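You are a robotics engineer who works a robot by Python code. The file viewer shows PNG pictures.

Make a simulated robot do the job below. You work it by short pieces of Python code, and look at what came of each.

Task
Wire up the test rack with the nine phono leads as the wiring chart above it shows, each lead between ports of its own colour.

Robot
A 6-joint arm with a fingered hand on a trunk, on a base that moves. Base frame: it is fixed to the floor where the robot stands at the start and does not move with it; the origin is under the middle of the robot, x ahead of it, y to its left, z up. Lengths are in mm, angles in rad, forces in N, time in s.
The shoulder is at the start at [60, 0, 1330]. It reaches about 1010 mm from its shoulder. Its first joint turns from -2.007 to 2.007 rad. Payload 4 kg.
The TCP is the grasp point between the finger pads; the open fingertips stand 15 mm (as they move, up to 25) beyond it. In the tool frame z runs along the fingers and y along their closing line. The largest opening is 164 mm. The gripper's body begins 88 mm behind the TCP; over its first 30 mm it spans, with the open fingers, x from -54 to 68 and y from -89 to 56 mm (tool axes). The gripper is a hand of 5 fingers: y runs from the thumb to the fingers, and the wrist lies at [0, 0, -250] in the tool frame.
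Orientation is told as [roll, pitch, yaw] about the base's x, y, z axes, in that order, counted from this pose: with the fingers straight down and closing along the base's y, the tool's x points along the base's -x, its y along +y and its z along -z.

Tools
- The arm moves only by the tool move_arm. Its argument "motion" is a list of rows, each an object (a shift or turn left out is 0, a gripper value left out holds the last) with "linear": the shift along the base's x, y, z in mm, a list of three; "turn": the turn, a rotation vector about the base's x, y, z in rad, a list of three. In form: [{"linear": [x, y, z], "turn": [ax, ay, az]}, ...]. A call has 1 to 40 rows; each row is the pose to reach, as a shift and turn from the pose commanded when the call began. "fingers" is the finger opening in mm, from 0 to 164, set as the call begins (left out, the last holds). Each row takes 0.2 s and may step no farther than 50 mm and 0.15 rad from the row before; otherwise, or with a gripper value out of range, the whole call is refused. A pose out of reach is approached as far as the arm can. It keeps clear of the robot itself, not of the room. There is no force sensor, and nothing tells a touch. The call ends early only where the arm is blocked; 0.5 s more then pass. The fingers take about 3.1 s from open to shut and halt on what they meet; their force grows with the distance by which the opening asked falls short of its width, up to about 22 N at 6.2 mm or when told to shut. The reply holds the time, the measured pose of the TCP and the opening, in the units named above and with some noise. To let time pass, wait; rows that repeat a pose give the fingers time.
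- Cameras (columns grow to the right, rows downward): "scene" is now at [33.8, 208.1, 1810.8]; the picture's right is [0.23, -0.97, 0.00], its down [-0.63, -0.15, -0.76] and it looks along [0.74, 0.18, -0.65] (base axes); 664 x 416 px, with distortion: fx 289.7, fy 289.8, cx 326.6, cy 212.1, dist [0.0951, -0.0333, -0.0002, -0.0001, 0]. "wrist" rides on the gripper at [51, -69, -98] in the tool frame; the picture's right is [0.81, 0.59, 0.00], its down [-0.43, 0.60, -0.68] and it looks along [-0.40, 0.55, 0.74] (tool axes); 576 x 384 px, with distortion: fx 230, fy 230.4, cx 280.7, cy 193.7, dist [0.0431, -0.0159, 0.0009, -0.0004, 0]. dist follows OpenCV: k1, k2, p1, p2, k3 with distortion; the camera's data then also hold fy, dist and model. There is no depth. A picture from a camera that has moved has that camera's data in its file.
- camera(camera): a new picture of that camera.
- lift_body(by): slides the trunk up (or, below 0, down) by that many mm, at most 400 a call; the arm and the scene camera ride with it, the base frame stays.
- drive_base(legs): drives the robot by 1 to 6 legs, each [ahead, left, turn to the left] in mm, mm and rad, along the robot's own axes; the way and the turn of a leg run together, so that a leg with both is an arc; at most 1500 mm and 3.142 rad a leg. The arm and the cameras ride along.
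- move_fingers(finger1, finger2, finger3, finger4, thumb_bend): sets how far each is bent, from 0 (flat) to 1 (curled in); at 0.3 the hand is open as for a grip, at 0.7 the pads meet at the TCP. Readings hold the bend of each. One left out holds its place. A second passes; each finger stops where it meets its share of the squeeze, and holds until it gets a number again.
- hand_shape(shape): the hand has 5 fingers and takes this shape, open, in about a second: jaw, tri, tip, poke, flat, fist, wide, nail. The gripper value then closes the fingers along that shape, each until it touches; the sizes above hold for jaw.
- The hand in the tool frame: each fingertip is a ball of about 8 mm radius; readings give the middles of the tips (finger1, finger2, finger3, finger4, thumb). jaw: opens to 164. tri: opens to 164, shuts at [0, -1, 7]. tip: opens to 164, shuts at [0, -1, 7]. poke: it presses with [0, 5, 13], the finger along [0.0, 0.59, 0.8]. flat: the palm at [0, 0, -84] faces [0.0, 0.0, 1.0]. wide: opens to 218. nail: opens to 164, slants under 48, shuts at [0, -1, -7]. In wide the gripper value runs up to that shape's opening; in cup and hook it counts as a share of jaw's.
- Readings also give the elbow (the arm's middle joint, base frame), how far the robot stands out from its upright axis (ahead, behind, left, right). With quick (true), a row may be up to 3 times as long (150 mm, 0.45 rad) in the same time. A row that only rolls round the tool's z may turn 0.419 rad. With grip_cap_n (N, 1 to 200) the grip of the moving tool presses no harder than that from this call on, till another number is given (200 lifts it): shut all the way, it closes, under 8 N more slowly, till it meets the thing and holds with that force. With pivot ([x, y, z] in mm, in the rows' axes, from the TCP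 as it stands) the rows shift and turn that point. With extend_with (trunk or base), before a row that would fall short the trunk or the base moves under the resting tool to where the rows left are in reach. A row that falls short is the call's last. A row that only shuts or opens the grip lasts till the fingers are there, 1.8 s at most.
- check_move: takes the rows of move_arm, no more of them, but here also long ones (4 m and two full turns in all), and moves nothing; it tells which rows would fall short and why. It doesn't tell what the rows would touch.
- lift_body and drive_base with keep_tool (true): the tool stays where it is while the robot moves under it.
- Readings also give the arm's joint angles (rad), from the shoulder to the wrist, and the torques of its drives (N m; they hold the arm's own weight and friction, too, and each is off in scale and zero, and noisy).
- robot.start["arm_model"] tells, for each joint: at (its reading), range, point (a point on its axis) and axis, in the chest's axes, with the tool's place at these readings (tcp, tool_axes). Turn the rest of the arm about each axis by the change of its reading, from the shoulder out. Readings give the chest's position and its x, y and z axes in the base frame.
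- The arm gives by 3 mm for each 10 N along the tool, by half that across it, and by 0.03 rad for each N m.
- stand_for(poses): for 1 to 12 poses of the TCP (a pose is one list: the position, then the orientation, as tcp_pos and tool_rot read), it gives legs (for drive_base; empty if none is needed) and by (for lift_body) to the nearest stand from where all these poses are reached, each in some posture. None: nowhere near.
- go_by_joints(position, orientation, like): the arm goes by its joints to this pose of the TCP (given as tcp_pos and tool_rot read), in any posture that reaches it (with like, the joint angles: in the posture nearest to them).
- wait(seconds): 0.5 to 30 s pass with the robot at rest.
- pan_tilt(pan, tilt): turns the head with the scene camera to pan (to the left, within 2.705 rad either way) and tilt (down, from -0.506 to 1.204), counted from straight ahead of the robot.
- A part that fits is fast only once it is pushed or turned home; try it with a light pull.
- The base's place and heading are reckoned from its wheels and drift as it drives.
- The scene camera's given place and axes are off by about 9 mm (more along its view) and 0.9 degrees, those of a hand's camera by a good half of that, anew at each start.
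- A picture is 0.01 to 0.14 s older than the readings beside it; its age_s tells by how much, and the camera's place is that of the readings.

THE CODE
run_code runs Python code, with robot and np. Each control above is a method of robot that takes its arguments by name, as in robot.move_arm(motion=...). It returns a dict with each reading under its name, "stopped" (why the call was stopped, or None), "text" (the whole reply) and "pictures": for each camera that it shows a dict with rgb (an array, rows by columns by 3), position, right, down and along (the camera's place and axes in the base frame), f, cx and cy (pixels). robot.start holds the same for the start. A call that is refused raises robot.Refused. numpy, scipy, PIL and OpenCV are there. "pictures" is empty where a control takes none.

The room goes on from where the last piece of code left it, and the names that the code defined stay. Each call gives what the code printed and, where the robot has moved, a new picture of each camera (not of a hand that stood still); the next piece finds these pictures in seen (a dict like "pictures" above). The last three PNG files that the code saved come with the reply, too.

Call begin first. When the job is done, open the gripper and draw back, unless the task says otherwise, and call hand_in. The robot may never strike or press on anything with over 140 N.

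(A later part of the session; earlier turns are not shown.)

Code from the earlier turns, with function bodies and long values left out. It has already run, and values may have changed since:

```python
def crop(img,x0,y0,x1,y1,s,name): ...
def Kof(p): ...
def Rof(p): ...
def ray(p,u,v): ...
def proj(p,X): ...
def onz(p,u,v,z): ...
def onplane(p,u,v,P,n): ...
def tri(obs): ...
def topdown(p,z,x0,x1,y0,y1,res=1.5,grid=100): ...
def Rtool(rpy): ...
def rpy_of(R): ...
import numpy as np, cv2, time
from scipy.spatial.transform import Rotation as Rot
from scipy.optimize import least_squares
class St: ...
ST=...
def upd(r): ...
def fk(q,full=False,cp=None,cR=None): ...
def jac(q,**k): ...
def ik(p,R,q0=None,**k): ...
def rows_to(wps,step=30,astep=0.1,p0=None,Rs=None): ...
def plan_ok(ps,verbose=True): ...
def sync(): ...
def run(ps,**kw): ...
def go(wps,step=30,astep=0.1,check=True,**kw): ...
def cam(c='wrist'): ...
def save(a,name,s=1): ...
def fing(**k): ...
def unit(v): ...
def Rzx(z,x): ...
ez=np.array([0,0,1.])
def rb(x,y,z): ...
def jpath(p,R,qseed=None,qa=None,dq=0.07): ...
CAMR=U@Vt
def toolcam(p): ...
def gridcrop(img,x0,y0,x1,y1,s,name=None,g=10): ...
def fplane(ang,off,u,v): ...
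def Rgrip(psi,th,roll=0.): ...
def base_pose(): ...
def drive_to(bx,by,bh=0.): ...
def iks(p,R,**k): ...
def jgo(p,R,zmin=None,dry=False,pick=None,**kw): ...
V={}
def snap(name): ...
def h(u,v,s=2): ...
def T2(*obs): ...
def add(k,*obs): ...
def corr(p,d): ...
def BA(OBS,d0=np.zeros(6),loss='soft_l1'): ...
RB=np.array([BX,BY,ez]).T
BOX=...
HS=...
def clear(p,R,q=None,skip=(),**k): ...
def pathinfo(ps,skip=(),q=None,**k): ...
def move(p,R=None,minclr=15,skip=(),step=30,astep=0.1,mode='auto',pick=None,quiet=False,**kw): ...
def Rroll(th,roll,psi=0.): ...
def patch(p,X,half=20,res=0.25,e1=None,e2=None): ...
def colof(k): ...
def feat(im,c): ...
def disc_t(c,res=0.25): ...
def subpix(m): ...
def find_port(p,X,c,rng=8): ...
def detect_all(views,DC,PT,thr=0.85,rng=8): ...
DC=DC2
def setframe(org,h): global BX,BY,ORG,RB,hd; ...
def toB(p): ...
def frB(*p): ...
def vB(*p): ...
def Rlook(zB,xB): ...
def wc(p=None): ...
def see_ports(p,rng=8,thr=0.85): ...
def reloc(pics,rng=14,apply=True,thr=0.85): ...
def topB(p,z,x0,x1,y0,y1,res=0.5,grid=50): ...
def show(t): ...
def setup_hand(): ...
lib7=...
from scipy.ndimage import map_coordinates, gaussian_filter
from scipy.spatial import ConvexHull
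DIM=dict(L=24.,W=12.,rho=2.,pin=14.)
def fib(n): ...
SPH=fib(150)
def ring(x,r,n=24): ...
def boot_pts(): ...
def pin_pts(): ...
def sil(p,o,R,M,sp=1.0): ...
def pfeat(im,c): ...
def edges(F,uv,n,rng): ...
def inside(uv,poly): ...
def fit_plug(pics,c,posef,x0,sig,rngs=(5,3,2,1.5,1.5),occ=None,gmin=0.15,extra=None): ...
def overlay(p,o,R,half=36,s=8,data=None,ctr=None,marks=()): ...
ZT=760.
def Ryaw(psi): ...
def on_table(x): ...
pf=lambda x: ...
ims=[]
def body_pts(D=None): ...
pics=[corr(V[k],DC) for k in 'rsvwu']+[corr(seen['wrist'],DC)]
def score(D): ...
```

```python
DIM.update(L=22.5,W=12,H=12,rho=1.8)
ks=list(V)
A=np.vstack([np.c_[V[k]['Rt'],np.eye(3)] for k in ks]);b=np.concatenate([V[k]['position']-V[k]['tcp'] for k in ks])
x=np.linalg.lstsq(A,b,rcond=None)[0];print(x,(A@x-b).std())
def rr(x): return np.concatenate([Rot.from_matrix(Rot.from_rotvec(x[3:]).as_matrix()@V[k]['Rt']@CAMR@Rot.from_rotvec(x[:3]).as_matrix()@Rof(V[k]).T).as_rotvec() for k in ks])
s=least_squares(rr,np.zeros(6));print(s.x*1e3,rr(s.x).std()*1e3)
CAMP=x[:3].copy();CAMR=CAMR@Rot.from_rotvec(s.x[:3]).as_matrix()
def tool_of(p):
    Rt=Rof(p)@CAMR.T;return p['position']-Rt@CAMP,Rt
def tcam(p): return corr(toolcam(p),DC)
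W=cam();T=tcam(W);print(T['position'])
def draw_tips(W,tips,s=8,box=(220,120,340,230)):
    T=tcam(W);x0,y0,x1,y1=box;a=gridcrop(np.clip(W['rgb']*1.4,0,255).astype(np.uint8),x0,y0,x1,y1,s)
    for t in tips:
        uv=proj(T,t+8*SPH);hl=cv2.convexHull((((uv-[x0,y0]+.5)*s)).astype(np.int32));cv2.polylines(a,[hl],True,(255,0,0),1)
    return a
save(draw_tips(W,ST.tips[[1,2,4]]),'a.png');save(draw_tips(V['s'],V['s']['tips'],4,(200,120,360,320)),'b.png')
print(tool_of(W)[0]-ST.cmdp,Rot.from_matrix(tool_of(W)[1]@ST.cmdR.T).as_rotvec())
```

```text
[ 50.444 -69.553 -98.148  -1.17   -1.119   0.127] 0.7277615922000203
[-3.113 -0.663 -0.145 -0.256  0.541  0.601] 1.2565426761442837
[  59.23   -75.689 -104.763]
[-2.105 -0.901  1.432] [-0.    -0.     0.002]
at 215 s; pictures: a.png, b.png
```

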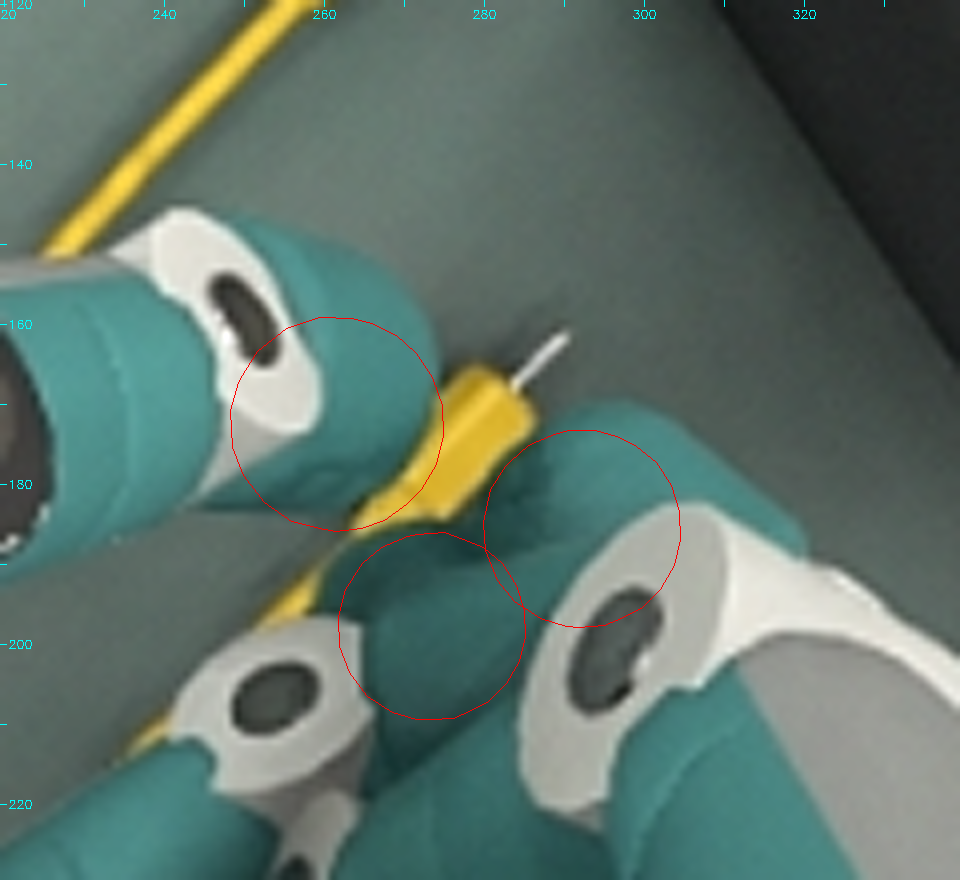

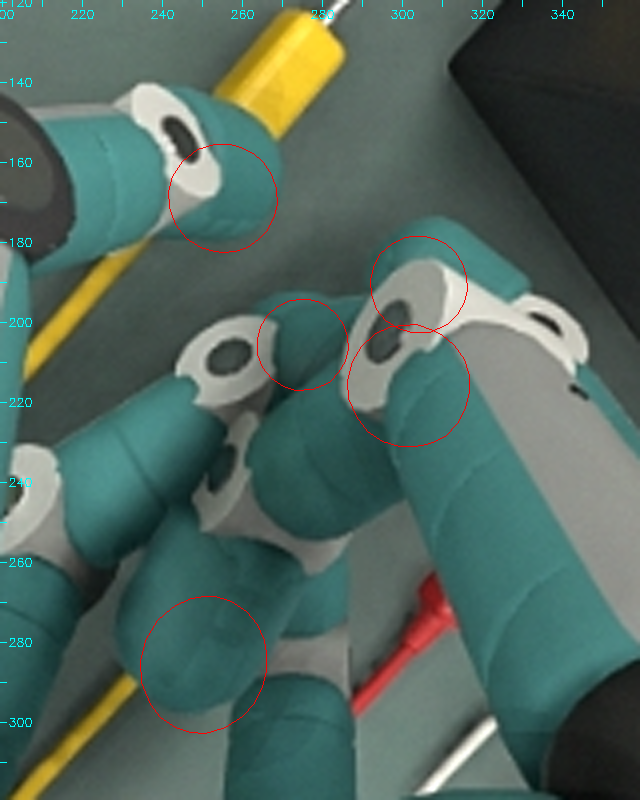

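```python
lib8=r'''
TH=np.radians(31);ROLL=-0.14
F3=np.array([-7.3,8.8,7.0])
def grip_pose(o,psi,h=8.,gap=0.,back=19.,th=None,roll=None):
    """o: plug front-face centre (B x,y); finger 3 centre at h over the bench"""
    R=Rgrip(psi,TH if th is None else th,ROLL if roll is None else roll)
    a=vB(np.cos(psi),np.sin(psi),0);l=np.cross(ez,a)
    f3=frB(o[0],o[1],ZT+h)-back*a-(13.5+gap)*l
    return f3-R@F3,R
def meas():
    p=cam();t,R=tool_of(p);return p,t,R
def rel(dB,**kw):
    return go([(ST.cmdp+vB(dB),None)],**kw)
'''
exec(lib8)
HS[4]=((49,-69,-105),22);HC=np.array([c for c,_ in HS],float);HR=np.array([r for _,r in HS],float)
fing(thumb_bend=0.56);fing(finger2=0.68,finger3=0.68)
PL=np.array([961,-91.8,1.61])
p,R=grip_pose(PL,PL[2],h=32,gap=3);move(p,R,skip=('table',))
W=wc();x,inf,data=fit_plug([W],'Y',on_table,PL,[10,10,.3]);print(x,inf,ST.tips[[1,2,4]])
save(overlay(W,*on_table(x),half=50,data=data[0]),'a.png')
```

```text
move [ 968.1 -107.9  800.4] {'err': 0.0, 'step': 0.1, 'clr': (16.7, 'mon', 12), 'q': array([ 0.425,  1.212,  1.635,  0.956,  0.681, -1.375])}
[959.716 -92.117   1.635] {'n': 67, 'tot': 103, 'inl': 54, 'med': 0.21} [[  8.3   8.6   6.9]
 [ -8.2  10.4   7.1]
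 [ -0.6 -33.2   3.8]]
at 218 s; pictures: scene, wrist, a.png
```

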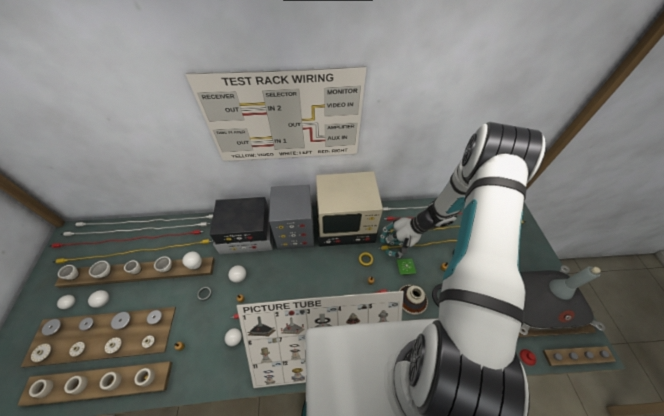

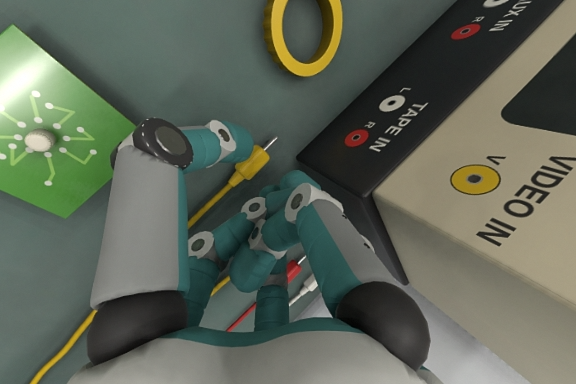

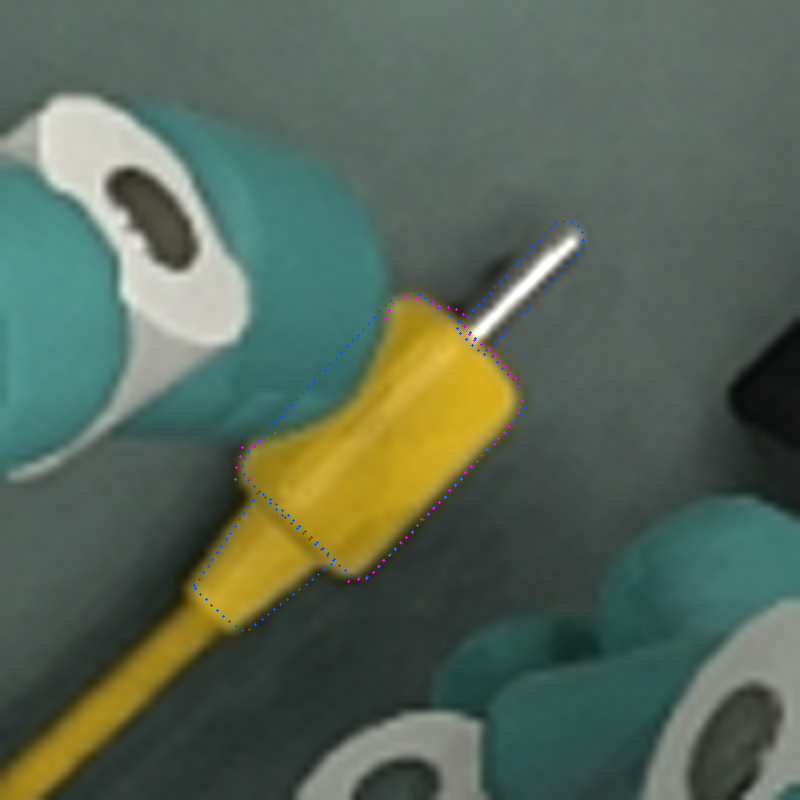

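```python
PL=np.array([959.8,-92,1.61])
def torq(n=1):
    t=[]
    for i in range(n):upd(robot.wait(seconds=0.5));t.append(ST.tq)
    return np.mean(t,0)
logs=[]
for hh in [20,17,15.5,14,12.5,11,9.5,8]:
    p,R=grip_pose(PL,PL[2],h=hh,gap=3);go([(p,R)],step=6)
    tq=torq(1);W,t,Rt=meas();x,inf,data=fit_plug([corr(W,DC)],'Y',on_table,PL,[10,10,.05])
    e=(t-ST.cmdp)@RB;logs.append((hh,W))
    print(hh,'err',e.round(2),'rot',(Rot.from_matrix(Rt@ST.cmdR.T).as_rotvec()@RB*1e3).round(1),'tq',tq,'plug',x.round(2),ST.tips[2],ST.tips[4])
    if len(logs)==1:e0=e
    if e[2]-e0[2]>1.5:break
save(overlay(corr(W,DC),*on_table(x),half=50,data=data[0]),'a.png')
```

```text
20 err [-1.82 -1.23  1.29] rot [-3.1  4.   1.1] tq [  0.47 -22.55  -4.07   0.22   0.61   0.03] plug [961.3  -92.25   1.62] [-8.2 10.4  7.1] [ -0.6 -33.2   3.8]
17 err [-2.11 -0.78 -1.17] rot [-1.3  3.7 -1.4] tq [  0.47 -22.76  -3.86   0.23   0.65   0.06] plug [960.14 -91.92   1.62] [-8.2 10.4  7.1] [ -0.6 -33.2   3.8]
15.5 err [-1.26 -0.38 -0.94] rot [-2.1  3.3 -0.4] tq [  0.52 -22.47  -4.14   0.24   0.64   0.05] plug [960.64 -91.69   1.62] [-8.2 10.4  7.1] [ -0.6 -33.2   3.8]
14 err [-0.84 -2.71 -0.58] rot [-3.1  3.7 -0.1] tq [  0.49 -22.62  -4.02   0.21   0.64   0.06] plug [961.5  -92.87   1.6 ] [-8.2 10.4  7.1] [ -0.6 -33.2   3.8]
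12.5 err [-1.22 -0.09  0.37] rot [-1.   3.3  0.6] tq [  0.6  -22.41  -4.02   0.22   0.64   0.08] plug [961.34 -91.06   1.59] [-8.2 10.4  7.1] [ -0.6 -33.2   3.8]
11 err [-2.44  0.04 -1.2 ] rot [-1.1  2.9  1. ] tq [  0.69 -22.4   -4.13   0.2    0.64   0.06] plug [959.77 -91.39   1.58] [-8.2 10.4  7.1] [ -0.6 -33.2   3.8]
9.5 err [-1.8  -0.02 -1.27] rot [-2.6  3.6  0.6] tq [  0.71 -22.41  -3.9    0.22   0.63   0.03] plug [959.84 -91.49   1.58] [-8.2 10.4  7.1] [ -0.6 -33.2   3.8]
8 err [-1.5  -1.16  0.64] rot [-3.7  2.1 -0.6] tq [ -0.23 -20.78  -3.69   0.04   0.53   0.08] plug [960.26 -91.67   1.58] [-6.8 10.3  7.5] [ -0.2 -31.1   3.2]
at 227 s; pictures: scene, wrist, a.png
```

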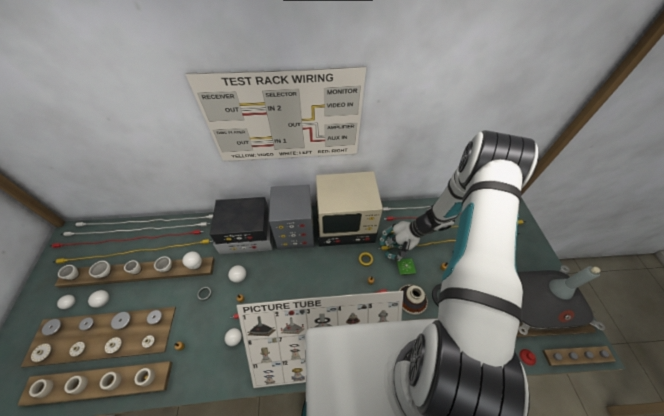

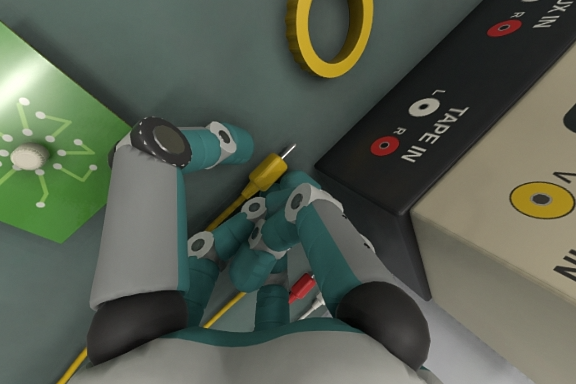

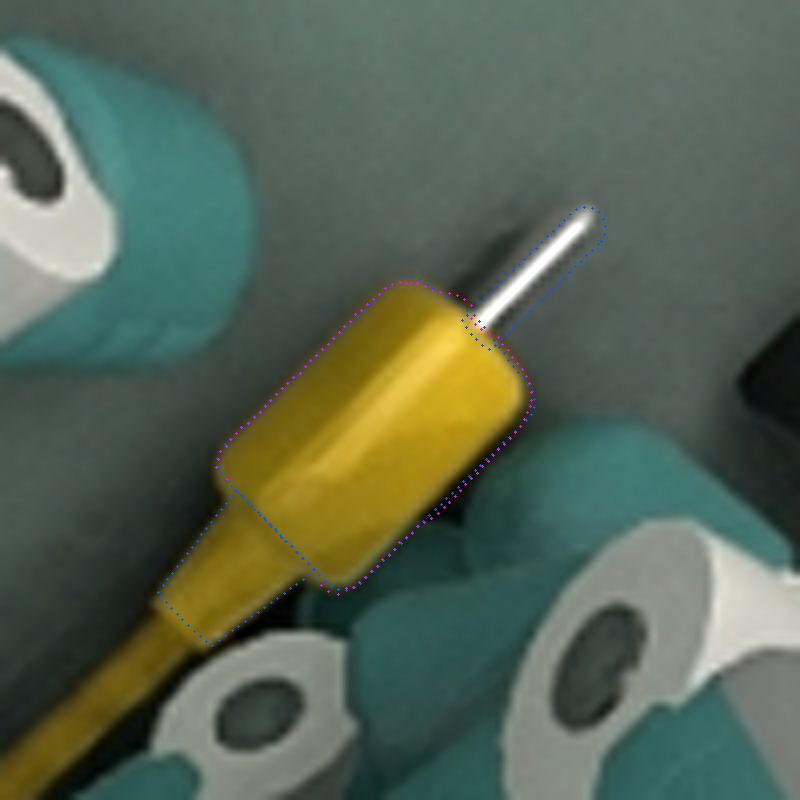

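```python
lib9=r'''
SIGT=np.array([0.1,0.13,0.07,0.015,0.015,0.015])
def force(dt,q=None,pt=None):
    """force on the tool (bench axes) from a change of the torques; point force at the TCP or pt"""
    q=ST.q if q is None else q;p,R,pts,axs=fk(q,True)
    J=np.cross(axs,(p if pt is None else pt)-pts)/1000
    F=np.linalg.lstsq(J/SIGT[:,None],-dt/SIGT,rcond=None)[0];return F@RB
def ccam(W=None):
    """wrist camera placed by the commanded pose"""
    W=cam() if W is None else W
    q=dict(W);q['position']=ST.cmdp+ST.cmdR@CAMP;q['right'],q['down'],q['along']=(ST.cmdR@CAMR).T
    return corr(q,DC)
def to_tool(o,R): return ST.cmdR.T@(o-ST.cmdp),ST.cmdR.T@R
'''
exec(lib9)
tq0=np.array([0.7,-22.41,-4.0,0.21,0.635,0.05])
print(force(tq-tq0))
p,R=grip_pose(PL,PL[2],h=8.8,gap=2);go([(p,R)]);print(force(torq(2)-tq0))
W=ccam();x,inf,data=fit_plug([W],'Y',on_table,PL,[10,10,.05]);print(x,inf,to_tool(*on_table(x)))
fing(thumb_bend=0.61);show('a')
fing(finger2=0.72,finger3=0.72,thumb_bend=0.72);show('b');print(force(torq(2)-tq0));show('c')
W=ccam();x,inf,data=fit_plug([W],'Y',on_table,x,[10,10,.05]);print(x,inf,to_tool(*on_table(x)))
print(ST.r['text'])
save(overlay(W,*on_table(x),half=50,data=data[0]),'a.png')
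```

```text
[ 0.244 -0.953  2.737]
[ 0.478 -0.461  1.995]
[960.49  -91.873   1.599] {'n': 97, 'tot': 114, 'inl': 90, 'med': 0.27} (array([ 8.708, -6.251, 17.443]), array([[ 0.856,  0.081,  0.51 ],
       [ 0.011, -0.99 ,  0.14 ],
       [ 0.516, -0.114, -0.849]]))
a [1.0, 0.68, 0.69, 0.86, 0.62] [[-19.4, 7.7, -47.3], [8.3, 8.6, 6.9], [-7.1, 8.6, 6.6], [12.8, 4.9, -20.6], [0.2, -17.3, -4.7]]
b [1.0, 0.7, 0.66, 0.86, 0.74] [[-19.4, 7.7, -47.3], [6.9, 5.7, 6.0], [-5.3, 13.3, 9.1], [12.8, 4.9, -20.6], [0.0, -4.5, 4.7]]
[-7.586 -5.023 15.472]
c [1.0, 0.71, 0.67, 0.86, 0.71] [[-19.4, 7.7, -47.3], [5.5, 5.7, 5.2], [-4.7, 12.9, 7.8], [12.8, 4.9, -20.6], [-0.3, -7.0, 5.1]]
[959.066 -90.68    1.812] {'n': 26, 'tot': 114, 'inl': 20, 'med': 0.21} (array([ 9.876, -7.614, 17.921]), array([[ 0.854, -0.102,  0.51 ],
       [-0.199, -0.97 ,  0.14 ],
       [ 0.48 , -0.221, -0.849]]))
clock: 232.7
tcp_pos: [928.0, 282.0, 783.8]
tool_rot: [0.161, 0.537, -1.045]
gripper_width: 43.4
shape: fingers
bend: [1.0, 0.71, 0.67, 0.86, 0.71]
fingertips: [[-19.4, 7.7, -47.3], [5.5, 5.7, 5.2], [-4.7, 12.9, 7.8], [12.8, 4.9, -20.6], [-0.3, -7.0, 5.1]]
joint angles: [0.433, 1.255, 0.0, 1.607, 0.962, 0.675, -1.391]
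joint torques: [-2.13, -18.31, -1.57, -5.74, 1.28, -0.79, -0.07]
elbow: [805.7, 154.2, 1373.5]
trunk travel left (down, up): [-829.0, 161.0]
robot x, y, heading: [405.4, 143.1, 0.407]
stands out: [584.0, 337.0, 308.0, 308.0]
chest position: [405.0, 140.5, 1300.1]
chest axes: [[0.9186, 0.3952, 0.0002], [-0.3952, 0.9186, 0.0002], [-0.0001, -0.0003, 1.0]]
head pan, tilt: [-0.099, 0.948]
at 233 s; pictures: scene, wrist, a.png
```

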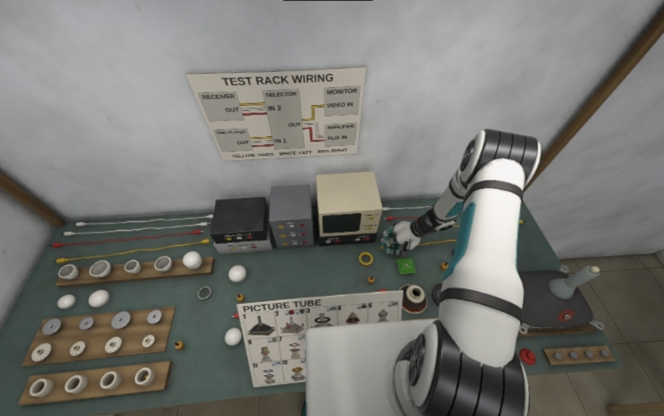

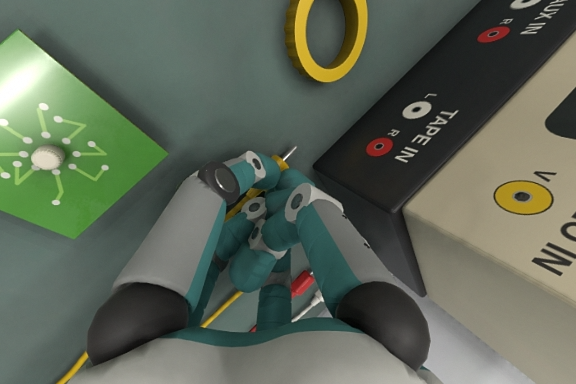

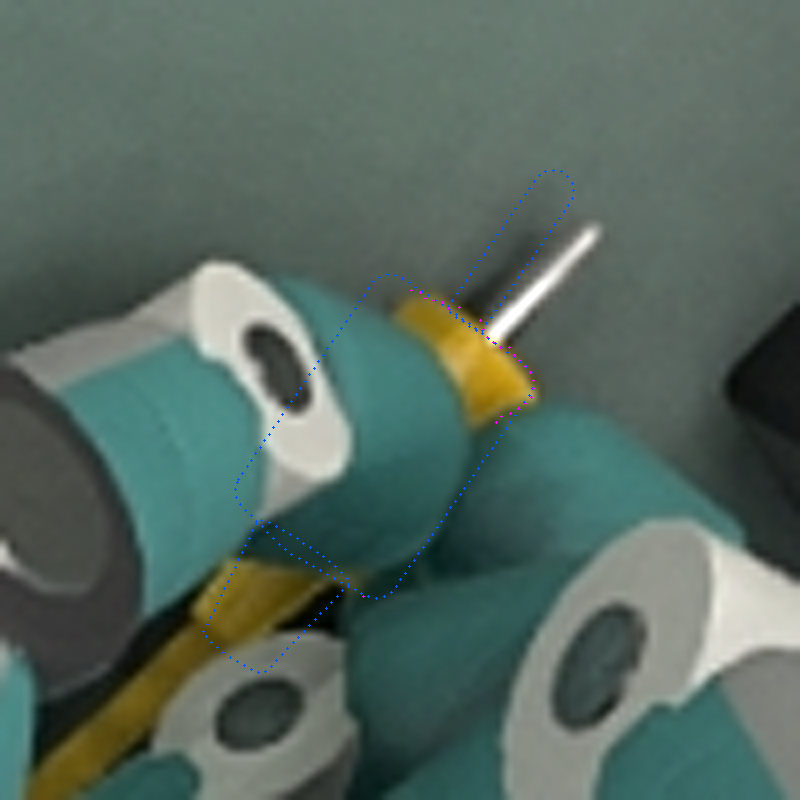

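```python
rel([0,0,3]);fing(thumb_bend=0.58);show('open');print(force(torq(1)-tq0))
rel([0,0,25],step=8);fing(finger2=0.68,finger3=0.68);show('up')
W=ccam();x,inf,data=fit_plug([W],'Y',on_table,PL,[10,10,.3]);print(x,inf)
save(overlay(W,*on_table(x),half=50,data=data[0]),'a.png')
for b in (0.56,0.61,0.63,0.56,0.58,0.59,0.60,0.61,0.62,0.63,0.64):
    t0=ST.r['clock'];fing(thumb_bend=b);a=ST.tips[4].copy();t1=ST.r['clock'];upd(robot.wait(seconds=0.5));print(b,round(t1-t0,1),ST.bend[4],a,ST.tips[4])
```

```text
open [1.0, 0.72, 0.66, 0.86, 0.58] [[-19.4, 7.7, -47.3], [2.9, 2.3, 3.2], [-5.8, 12.5, 9.0], [15.0, 4.8, -22.0], [0.6, -33.8, 5.7]]
[1.169 2.42  6.874]
up [1.0, 0.68, 0.68, 0.86, 0.58] [[-19.4, 7.7, -47.3], [6.6, 9.5, 5.8], [-8.2, 9.7, 6.9], [13.2, 4.9, -20.5], [-0.4, -30.8, 4.4]]
[965.031 -89.792   1.795] {'n': 43, 'tot': 98, 'inl': 30, 'med': 0.39}
0.56 0.9 0.57 [  0.3 -33.1   5.2] [  0.3 -33.1   5.2]
0.61 1.0 0.61 [ -0.6 -23.2   4.5] [ -0.6 -23.2   4.5]
0.63 0.8 0.64 [  0.5 -18.7   5.2] [  0.5 -18.7   5.2]
0.56 1.1 0.56 [  0.1 -32.7   4.7] [  0.1 -32.7   4.7]
0.58 0.9 0.57 [ -0.3 -31.3   3.8] [ -0.3 -31.3   3.8]
0.59 0.9 0.59 [  0.2 -28.3   4.2] [  0.2 -28.3   4.2]
0.6 0.9 0.61 [ -0.2 -25.    5. ] [ -0.2 -25.    5. ]
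0.61 0.9 0.61 [ -0.5 -22.9   3.8] [ -0.5 -22.9   3.8]
0.62 0.9 0.62 [  0.3 -20.9   4.2] [  0.3 -20.9   4.2]
0.63 0.9 0.64 [  0.7 -18.8   3.9] [  0.7 -18.8   3.9]
0.64 0.9 0.65 [  0.1 -16.9   3.9] [  0.1 -16.9   3.9]
at 253 s; pictures: scene, wrist, a.png
```

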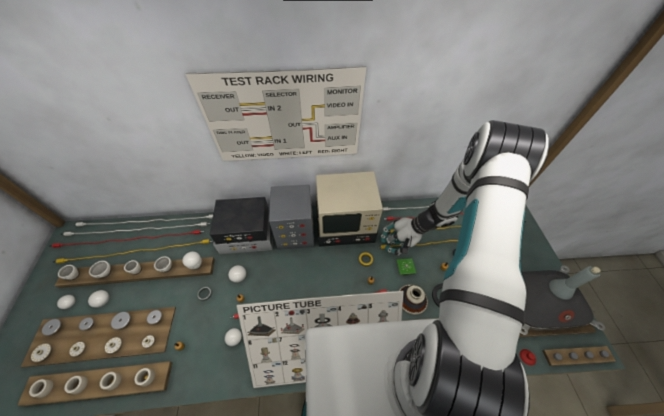

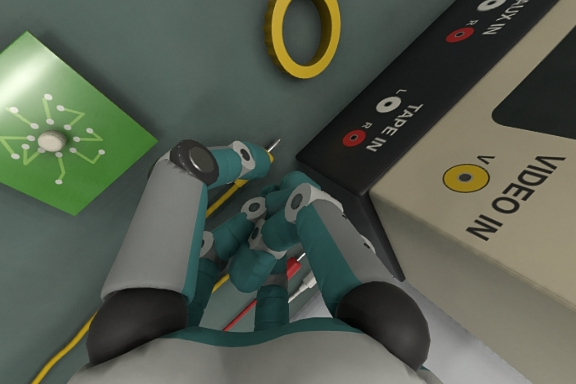

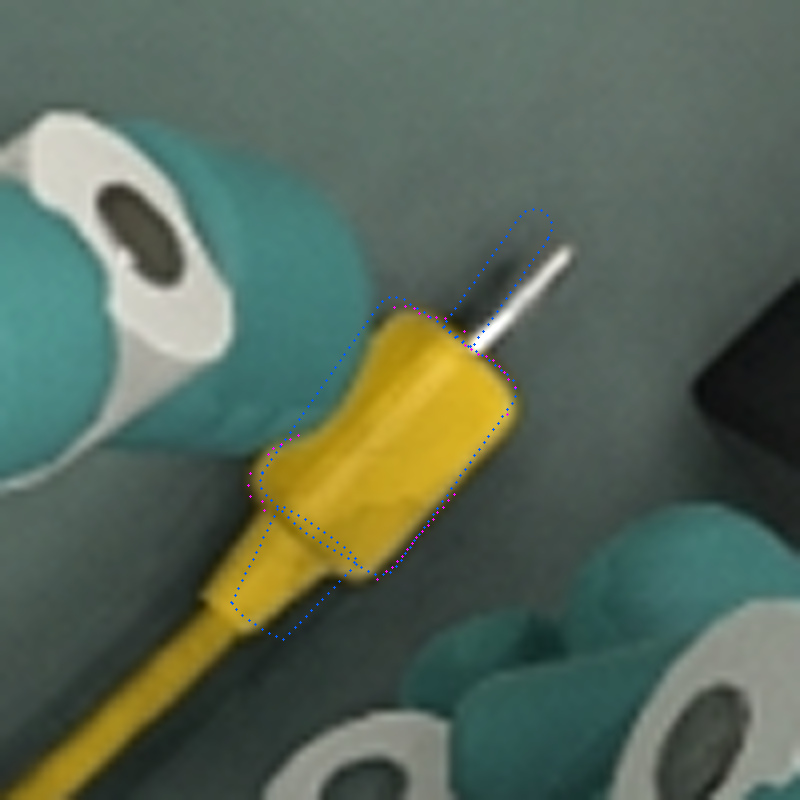

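```python
rel([-10,-20,60])
def setup_hand():
    upd(robot.hand_shape(shape='tip'));upd(robot.wait(seconds=1.0))
    fing(finger2=0.75);fing(finger2=1.0);fing(finger2=1.0);fing(finger2=1.0)
    fing(finger1=0.75);fing(finger1=0.9);fing(finger1=0.9);fing(finger1=0.9)
    fing(finger4=0.7);fing(finger4=0.82);fing(finger4=0.82);fing(finger4=0.82);show('setup')
setup_hand()
fing(finger3=0.6,thumb_bend=0.58);fing(finger3=0.6,thumb_bend=0.58)
for a,b in [(0.62,0.60),(0.635,0.62),(0.65,0.64),(0.665,0.655),(0.68,0.67),(0.635,0.62)]:
    fing(finger3=a,thumb_bend=b);show((a,b))
gridcrop(cam()['rgb'],180,110,400,300,5,'a.png')
```

```text
setup [0.88, 1.0, 0.3, 0.78, 0.32] [[-14.6, 5.5, -23.6], [-12.7, -18.0, -49.9], [-52.9, 73.6, 7.2], [5.1, -0.1, -7.2], [0.2, -89.5, 7.3]]
(0.62, 0.6) [0.88, 1.0, 0.62, 0.78, 0.6] [[-14.6, 5.5, -23.6], [-12.7, -18.0, -49.9], [-14.8, 20.0, 5.8], [5.1, -0.1, -7.2], [0.1, -25.4, 4.7]]
(0.635, 0.62) [0.88, 1.0, 0.63, 0.78, 0.62] [[-14.6, 5.5, -23.6], [-12.7, -18.0, -49.9], [-13.4, 18.1, 5.7], [5.1, -0.1, -7.2], [-0.2, -22.4, 4.3]]
(0.65, 0.64) [0.88, 1.0, 0.65, 0.78, 0.65] [[-14.6, 5.5, -23.6], [-12.7, -18.0, -49.9], [-10.5, 15.3, 6.3], [5.1, -0.1, -7.2], [0.5, -16.8, 3.4]]
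(0.665, 0.655) [0.88, 1.0, 0.66, 0.78, 0.66] [[-14.6, 5.5, -23.6], [-12.7, -18.0, -49.9], [-10.1, 13.4, 5.6], [5.1, -0.1, -7.2], [-0.2, -14.5, 4.3]]
(0.68, 0.67) [0.88, 1.0, 0.68, 0.78, 0.68] [[-14.6, 5.5, -23.6], [-12.7, -18.0, -49.9], [-6.6, 9.3, 6.4], [5.1, -0.1, -7.2], [-0.9, -11.0, 3.3]]
(0.635, 0.62) [0.88, 1.0, 0.63, 0.78, 0.63] [[-14.6, 5.5, -23.6], [-12.7, -18.0, -49.9], [-13.5, 18.3, 7.4], [5.1, -0.1, -7.2], [-0.4, -21.3, 4.0]]
at 279 s; pictures: scene, wrist, a.png
```

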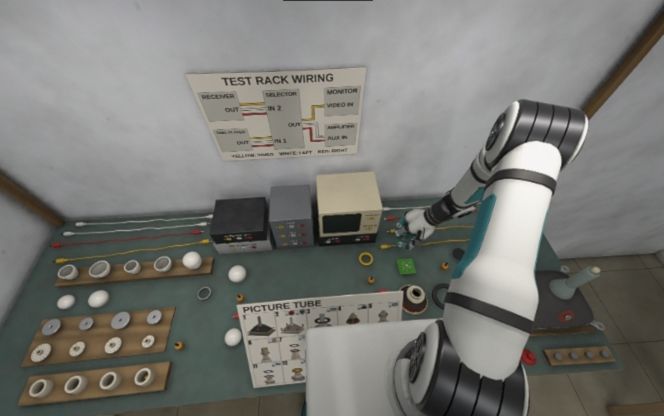

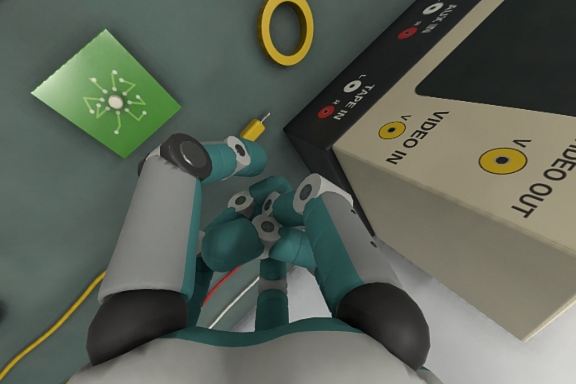

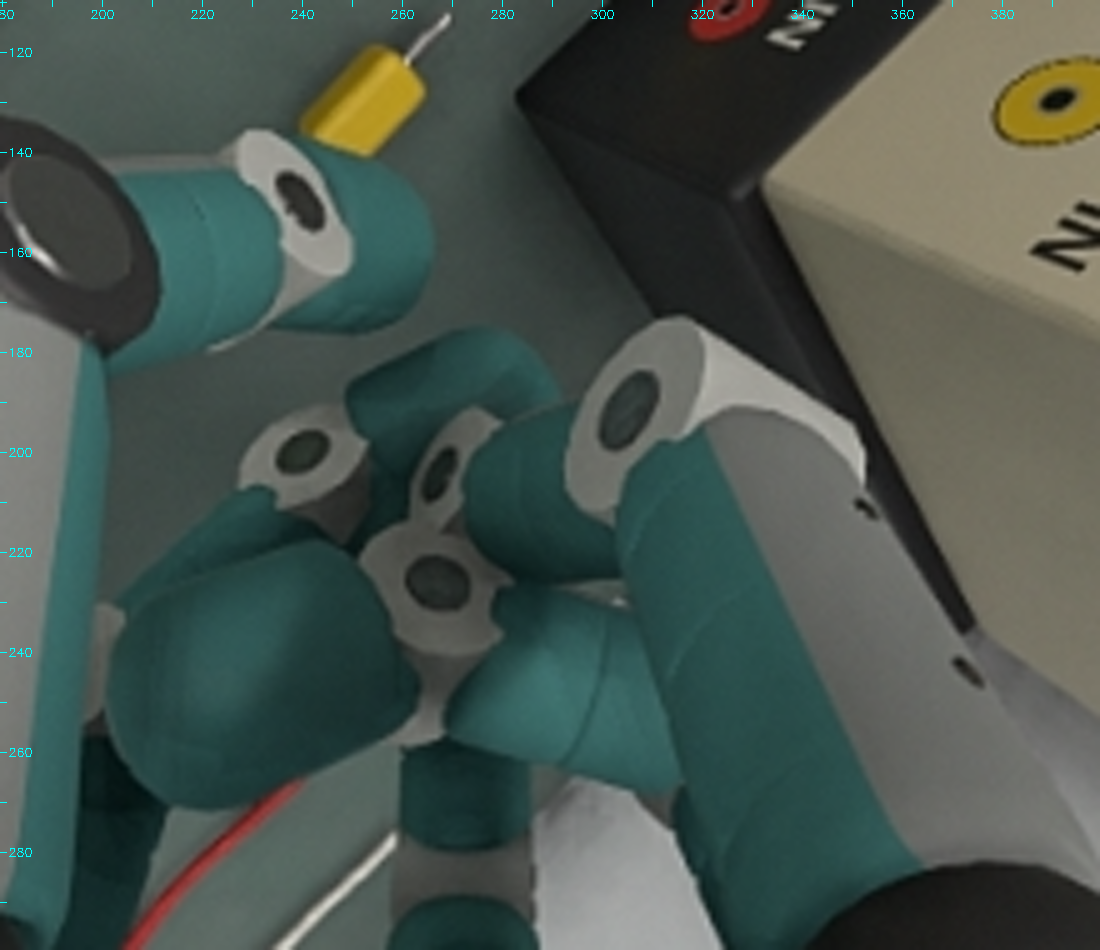

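```python
lib10=r'''
F3c=np.array([-9,12.3,6.3]);THc=np.array([0,-14.3,4.]);CP=(F3c+THc)/2
def Gof(th):
    l=unit(THc-F3c);z=unit(ez-(ez@l)*l);e=np.cross(l,z);e*=np.sign(e[0])
    a=np.cos(th)*e+np.sin(th)*z;return np.array([a,l,np.cross(a,l)]).T
TH=np.radians(38);G=Gof(TH)
def pinch_pose(PL,h,back=12.,side=0.,Gm=None):
    R=Ryaw(PL[2])@(G if Gm is None else Gm).T;Ry=Ryaw(PL[2])
    c=frB(PL[0],PL[1],ZT+h)-back*Ry[:,0]+side*Ry[:,1]
    return c-R@CP,R
STATIC=np.array([(247,186),(262,177),(276,172),(288,179),(293,188),(300,178),(314,170),(354,191),(382,240),(440,330),(440,384),(150,384),(200,226),(226,194)],np.float32)
def occ(p,uv):
    t=p.get('tips',ST.tips)[4];T=tcam(p)
    pts=np.vstack([t+np.array([0,-1,-1])+9.6*SPH,t+np.array([0,-19,-23])+11*SPH,np.array([0,-52,-42])+13*SPH])
    a=inside(uv,proj(T,pts))>-0.7
    b=np.array([cv2.pointPolygonTest(STATIC,(float(u),float(v)),False)>=0 for u,v in uv])
    return a|b
def pin_ridge(p,o,R,rng):
    xs=np.arange(3,DIM['pin']-2.4,0.7);X=np.c_[xs,0*xs,0*xs];uv=proj(p,o+X@R.T)
    d=unit(uv[-1]-uv[0]);n=np.array([-d[1],d[0]]);F=p['rgb'].astype(np.float32).min(2)
    t=np.arange(-rng-2,rng+2.01,.25);S=uv[:,None]+t[None,:,None]*n
    f=map_coordinates(F,[S[...,1],S[...,0]],order=3,mode='nearest')
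    g=f[:,8:-8]-np.maximum(f[:,:-16],f[:,16:]);tt=t[8:-8];j=g.argmax(1);k=np.arange(len(j));jj=np.clip(j,1,len(tt)-2)
    a,b,c=g[k,jj-1],g[k,jj],g[k,jj+1];off=tt[jj]
    ok=(b>20)&(j>0)&(j<len(tt)-1)
    return X[ok],(uv+off[:,None]*n)[ok],n
def fit_plug(pics,c,posef,x0,sig,rngs=(5,3,2,1.5,1.5),occ=occ,gmin=0.15,usepin=True,xp=None):
    x=np.r_[x0,0.];xp=np.r_[x0 if xp is None else xp,0.];sig=np.r_[sig,0.25];Fs=[gaussian_filter(pfeat(p['rgb'],c),0.5) for p in pics];M=body_pts()
    for rng in rngs:
        o,R=posef(x[:-1]);data=[];pins=[]
        for p,F in zip(pics,Fs):
            X,uv,n=sil(p,o,R,M);off,g=edges(F,uv,n,rng)
            ok=(g>gmin)&(inside(uv,proj(p,o+boot_pts()@R.T))<-1)
            ok&=inside(uv,proj(p,o+pin_pts()@R.T))<-0.3
            if occ is not None: ok&=~occ(p,uv)
            data.append((p,X[ok],uv[ok]+off[ok,None]*n[ok],n[ok],len(ok)))
            if usepin:
                Xp,e,npn=pin_ridge(p,o,R,rng+.5)
                if occ is not None and len(Xp):k=~occ(p,e);Xp,e=Xp[k],e[k]
                if len(Xp)>3:pins.append((p,Xp,e,npn))
        def res(x):
            o,R=posef(x[:-1]);r=[((proj(p,o+X@R.T)-e)*n).sum(1) for p,X,e,n,_ in data if len(X)]
            r+=[((proj(p,o+X@R.T)-e)@n+x[-1]) for p,X,e,n in pins]*2
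            return np.concatenate(r+[(x-xp)/sig*.5])
        def loss(z):
            s=np.zeros((3,len(z)));s[0]=np.log1p(z);s[1]=1/(1+z);s[2]=-1/(1+z)**2
            m=len(x);s[0,-m:]=z[-m:];s[1,-m:]=1;s[2,-m:]=0;return s
        x=least_squares(res,x,loss=loss,f_scale=max(.35,rng/4)).x
    n=sum(len(d[1]) for d in data);r=res(x)[:n]
    return x[:-1],dict(n=n,inl=int((np.abs(r)<.6).sum()),med=round(float(np.median(np.abs(r))),2) if n else -1,pin=sum(len(q[1]) for q in pins),po=round(x[-1],2)),data
'''
exec(lib10)
print(np.linalg.det(G),G)
W=ccam();x,inf,data=fit_plug([W],'Y',on_table,[963,-91.5,1.6],[10,10,.3]);print(x,inf);PL=x
p,R=pinch_pose(PL,26);move(p,R,skip=('table',),minclr=10)
W=ccam();x,inf,data=fit_plug([W],'Y',on_table,PL,[10,10,.3]);print(x,inf);PL=x
save(overlay(W,*on_table(x),half=50,data=data[0]),'a.png')
```

```text
1.0 [[ 0.763  0.319  0.563]
 [ 0.205 -0.944  0.258]
 [ 0.614 -0.082 -0.785]]
[965.791 -87.055   1.636] {'n': 55, 'inl': 50, 'med': 0.12, 'pin': 13, 'po': np.float64(-0.2)}
Traceback (most recent call last):
  File "code45", line 56, in <module>
    p,R=pinch_pose(PL,26);move(p,R,skip=('table',),minclr=10)
                          ~~~~^^^^^^^^^^^^^^^^^^^^^^^^^^^^^^^
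RuntimeError: refused {'err': 0.0, 'step': 0.09, 'clr': (7.8, 'mon', 12), 'q': array([ 0.443,  1.288,  1.525,  0.889,  0.836, -1.586])}
at 279 s; pictures: none, as the robot has not moved
```

```python
HS=[((0,0,-108),58),((0,0,-160),45),((0,0,-205),45),((0,0,-250),58),((49,-69,-105),22),((36,-49,-128),18),
((0,-52,-42),12),((15,21,-38),10),((-26,35,-36),10),((30,-10,-36),10),((-35,-11,-36),10),((0,-36,-19),9),((-14,-4,-19),9),((-17,23,-12),9),((-11,15,6),8),((0,-17,4),8),((5,0,-7),8)]
HC=np.array([c for c,_ in HS],float);HR=np.array([r for _,r in HS],float)
BOX['table']=((520,-800,700),(1200,1200,760))
p,R=pinch_pose(PL,26);move(p,R,skip=('table',),minclr=8)
W=ccam();x,inf,data=fit_plug([W],'Y',on_table,PL,[10,10,.3]);print(x,inf);PL=x
save(overlay(W,*on_table(x),half=50,data=data[0]),'a.png')
```

```text
move [965.6 -98.6 792.8] {'err': 0.0, 'step': 0.09, 'clr': (18.6, 'mon', 14), 'q': array([ 0.443,  1.288,  1.525,  0.889,  0.836, -1.586])}
[963.389 -90.91    1.581] {'n': 4, 'inl': 4, 'med': 0.06, 'pin': 7, 'po': np.float64(0.02)}
at 281 s; pictures: scene, wrist, a.png
```

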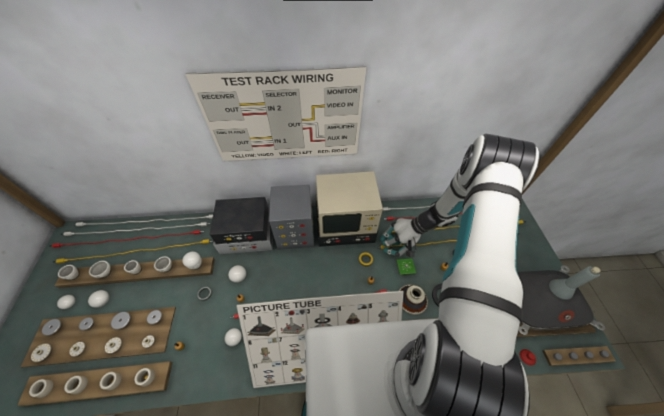

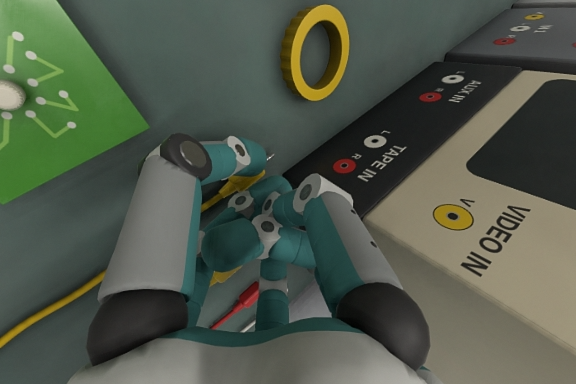

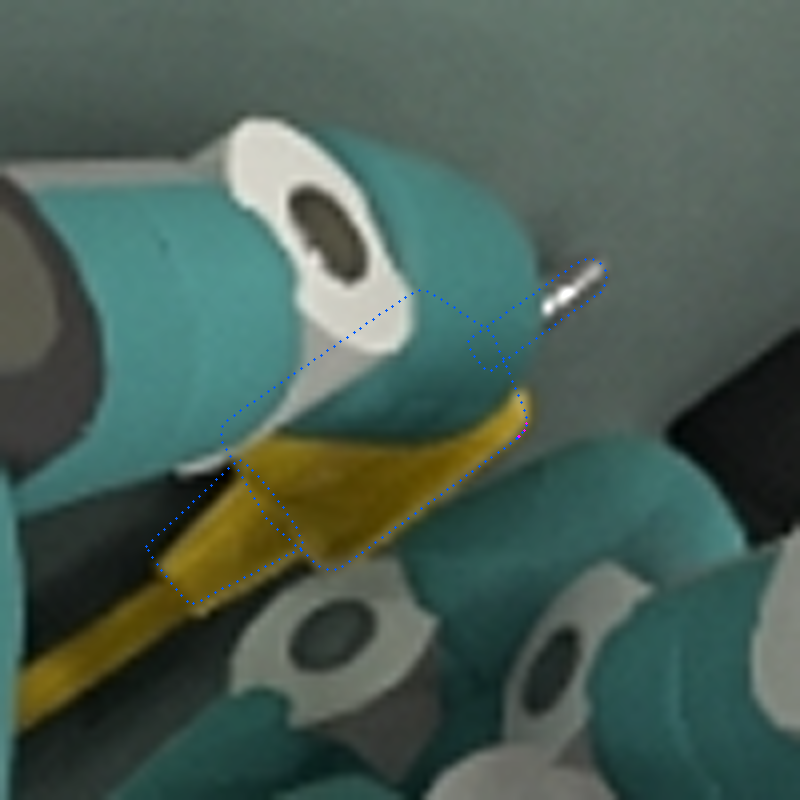

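```python
fing(thumb_bend=0.55)
p,R=pinch_pose(PL,18);go([(p,R)],step=6)
W=ccam();x,inf,data=fit_plug([W],'Y',on_table,PL,[10,10,.3]);print(x,inf);PL=x
ims=[overlay(W,*on_table(x),half=36,data=data[0])]
fing(thumb_bend=0.62)
p,R=pinch_pose(PL,14);go([(p,R)],step=6);tq0=torq(2)
for hh in (12,11,10.3):
    p,R=pinch_pose(PL,hh);go([(p,R)],step=6);F=force(torq(1)-tq0);print(hh,F)
    if F[2]>0.8:break
W=ccam();x,inf,data=fit_plug([W],'Y',on_table,PL,[10,10,.3]);print(x,inf);show('')
ims.append(overlay(W,*on_table(x),half=36,data=data[0]));save(np.hstack(ims),'a.png')
```

```text
[964.721 -90.399   1.631] {'n': 46, 'inl': 41, 'med': 0.12, 'pin': 13, 'po': np.float64(-0.06)}
12 [ 0.022 -0.081 -0.093]
11 [-0.073 -0.275  0.247]
10.3 [ 0.119  0.05  -0.046]
[966.296 -89.993   1.607] {'n': 7, 'inl': 7, 'med': 0.14, 'pin': 13, 'po': np.float64(0.0)}
 [0.88, 1.0, 0.63, 0.78, 0.63] [[-14.6, 5.5, -23.6], [-12.7, -18.0, -49.9], [-14.4, 18.5, 6.1], [5.1, -0.1, -7.2], [0.2, -15.9, -4.2]]
at 288 s; pictures: scene, wrist, a.png
```

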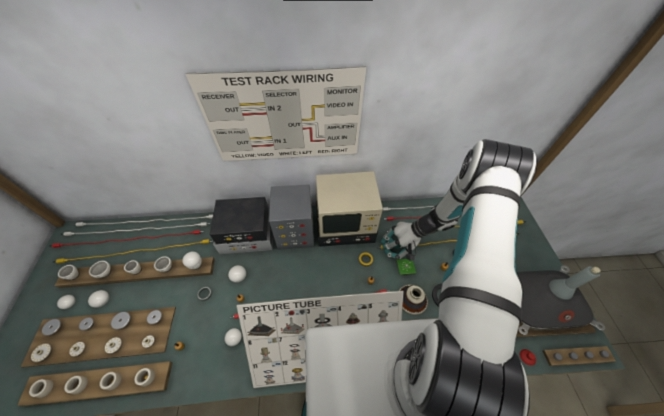

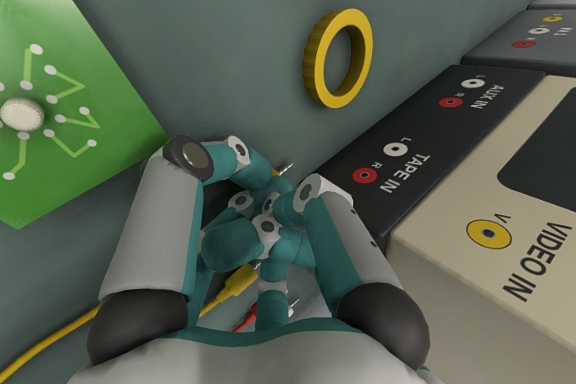

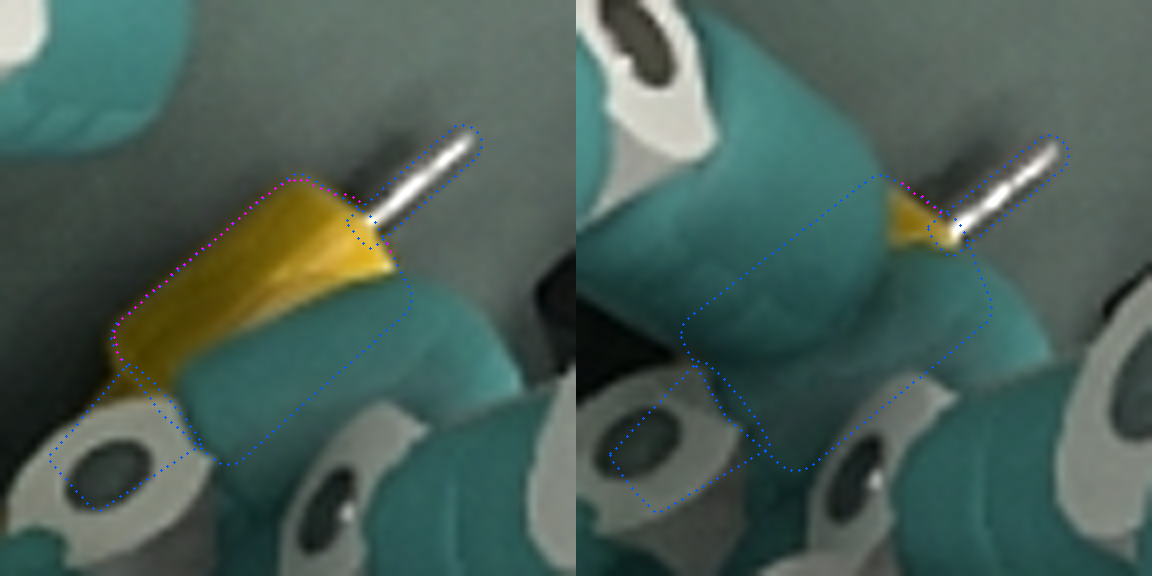

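```python
p,R=pinch_pose(PL,18);go([(p,R)],step=6)
def th(b):
    fing(thumb_bend=b);print(b,ST.bend[4],ST.tips[4],force(ST.tq-tq0).round(1))
for b in (0.61,0.58,0.55,0.57,0.59,0.60,0.61,0.62,0.55,0.62):th(b)
p,R=pinch_pose(PL,45);go([(p,R)],step=10)
print('high')
for b in (0.55,0.62):th(b)
```

```text
0.61 0.63 [  0.7 -22.    0.9] [ 0.2 -0.2  0.2]
0.58 0.59 [  0.3 -23.9  -5.4] [-0.1 -0.1  0.1]
0.55 0.55 [  0.3 -28.3  -2.5] [0.1 0.1 0. ]
0.57 0.56 [  0.4 -33.2   3.6] [-0.  -0.3  0.3]
0.59 0.6 [  0.6 -27.3   4.2] [-0.  -0.2  0.3]
0.6 0.61 [ -0.3 -25.4   4. ] [-0.  -0.1  0.2]
0.61 0.62 [  0.8 -22.9   4.1] [-0.  -0.  -0.1]
0.62 0.63 [  0.3 -21.1   4.3] [-0.1 -0.1  0.2]
0.55 0.56 [  0.  -35.    4.4] [-0.  -0.1  0. ]
0.62 0.63 [ -0.1 -21.    5.2] [-0.1 -0.1  0. ]
high
0.55 0.55 [ -0.4 -34.6   4.1] [-0.  -0.   0.1]
0.62 0.63 [ -0.5 -21.1   5.1] [-0.1 -0.1  0. ]
at 303 s; pictures: scene, wrist
```

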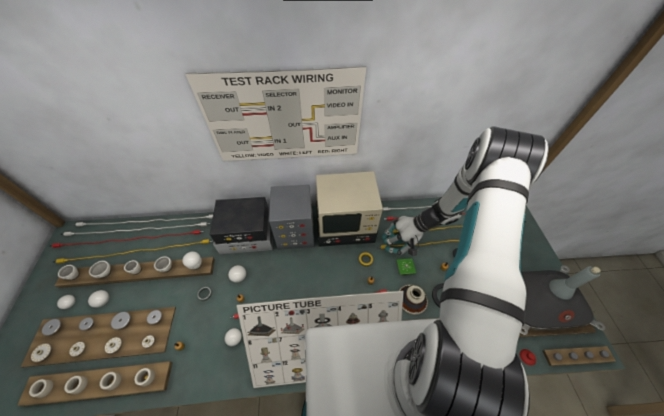

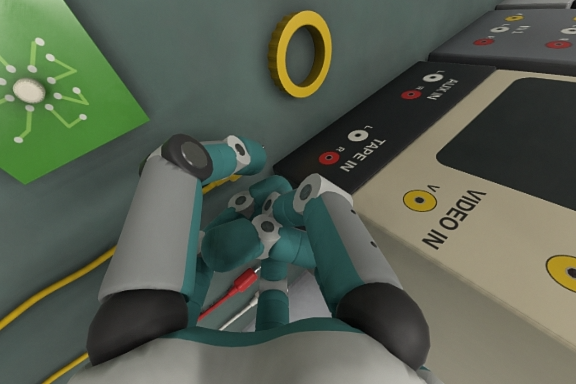

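```python
PL=np.array([965.5,-90.2,1.62])
fing(finger3=0.645,thumb_bend=0.63);show('')
for hh in (20,16,14,13,12.3,11.6,11,10.5,10,9.5):
    p,R=pinch_pose(PL,hh);go([(p,R)],step=8);t=torq(1)
    if hh==20:tq0=torq(2)
    F=force(t-tq0);print(hh,F.round(1),ST.tips[2],ST.tips[4])
    if F[2]>0.8 or ST.tips[4][2]<1:break
W=ccam();x,inf,data=fit_plug([W],'Y',on_table,PL,[3,3,.1]);print(x,inf)
save(overlay(W,*on_table(x),half=45,data=data[0]),'a.png')
```

```text
[0.88, 1.0, 0.64, 0.78, 0.64] [[-14.6, 5.5, -23.6], [-12.7, -18.0, -49.9], [-12.1, 15.9, 5.8], [5.4, 0.2, -6.7], [0.5, -18.9, 3.4]]
20 [-0.   0.1  0. ] [-12.1  15.9   5.8] [  0.5 -18.9   3.4]
16 [ 0. -0. -0.] [-12.1  15.9   5.8] [  0.5 -18.9   3.4]
14 [ 0.1  0.4 -0.4] [-12.1  15.9   5.8] [  0.5 -18.9   3.4]
13 [-0.  -0.   0.1] [-12.1  15.9   5.8] [  0.5 -18.9   3.4]
12.3 [-0.1 -0.   0.1] [-12.1  15.9   5.8] [  0.5 -18.9   3.4]
11.6 [0.  0.  0.1] [-12.1  15.9   5.8] [  0.5 -18.9   3.4]
11 [ 0.1 -0.   0.1] [-12.1  15.9   5.8] [  0.5 -18.9   3.4]
10.5 [ 0.1  0.3 -0.4] [-12.1  15.9   5.8] [  0.5 -18.9   3.4]
10 [-0.1 -0.2  0.2] [-12.1  15.9   5.8] [  0.1 -16.   -0.3]
[965.524 -89.829   1.613] {'n': 6, 'inl': 6, 'med': 0.12, 'pin': 13, 'po': np.float64(0.0)}
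at 314 s; pictures: scene, wrist, a.png
```

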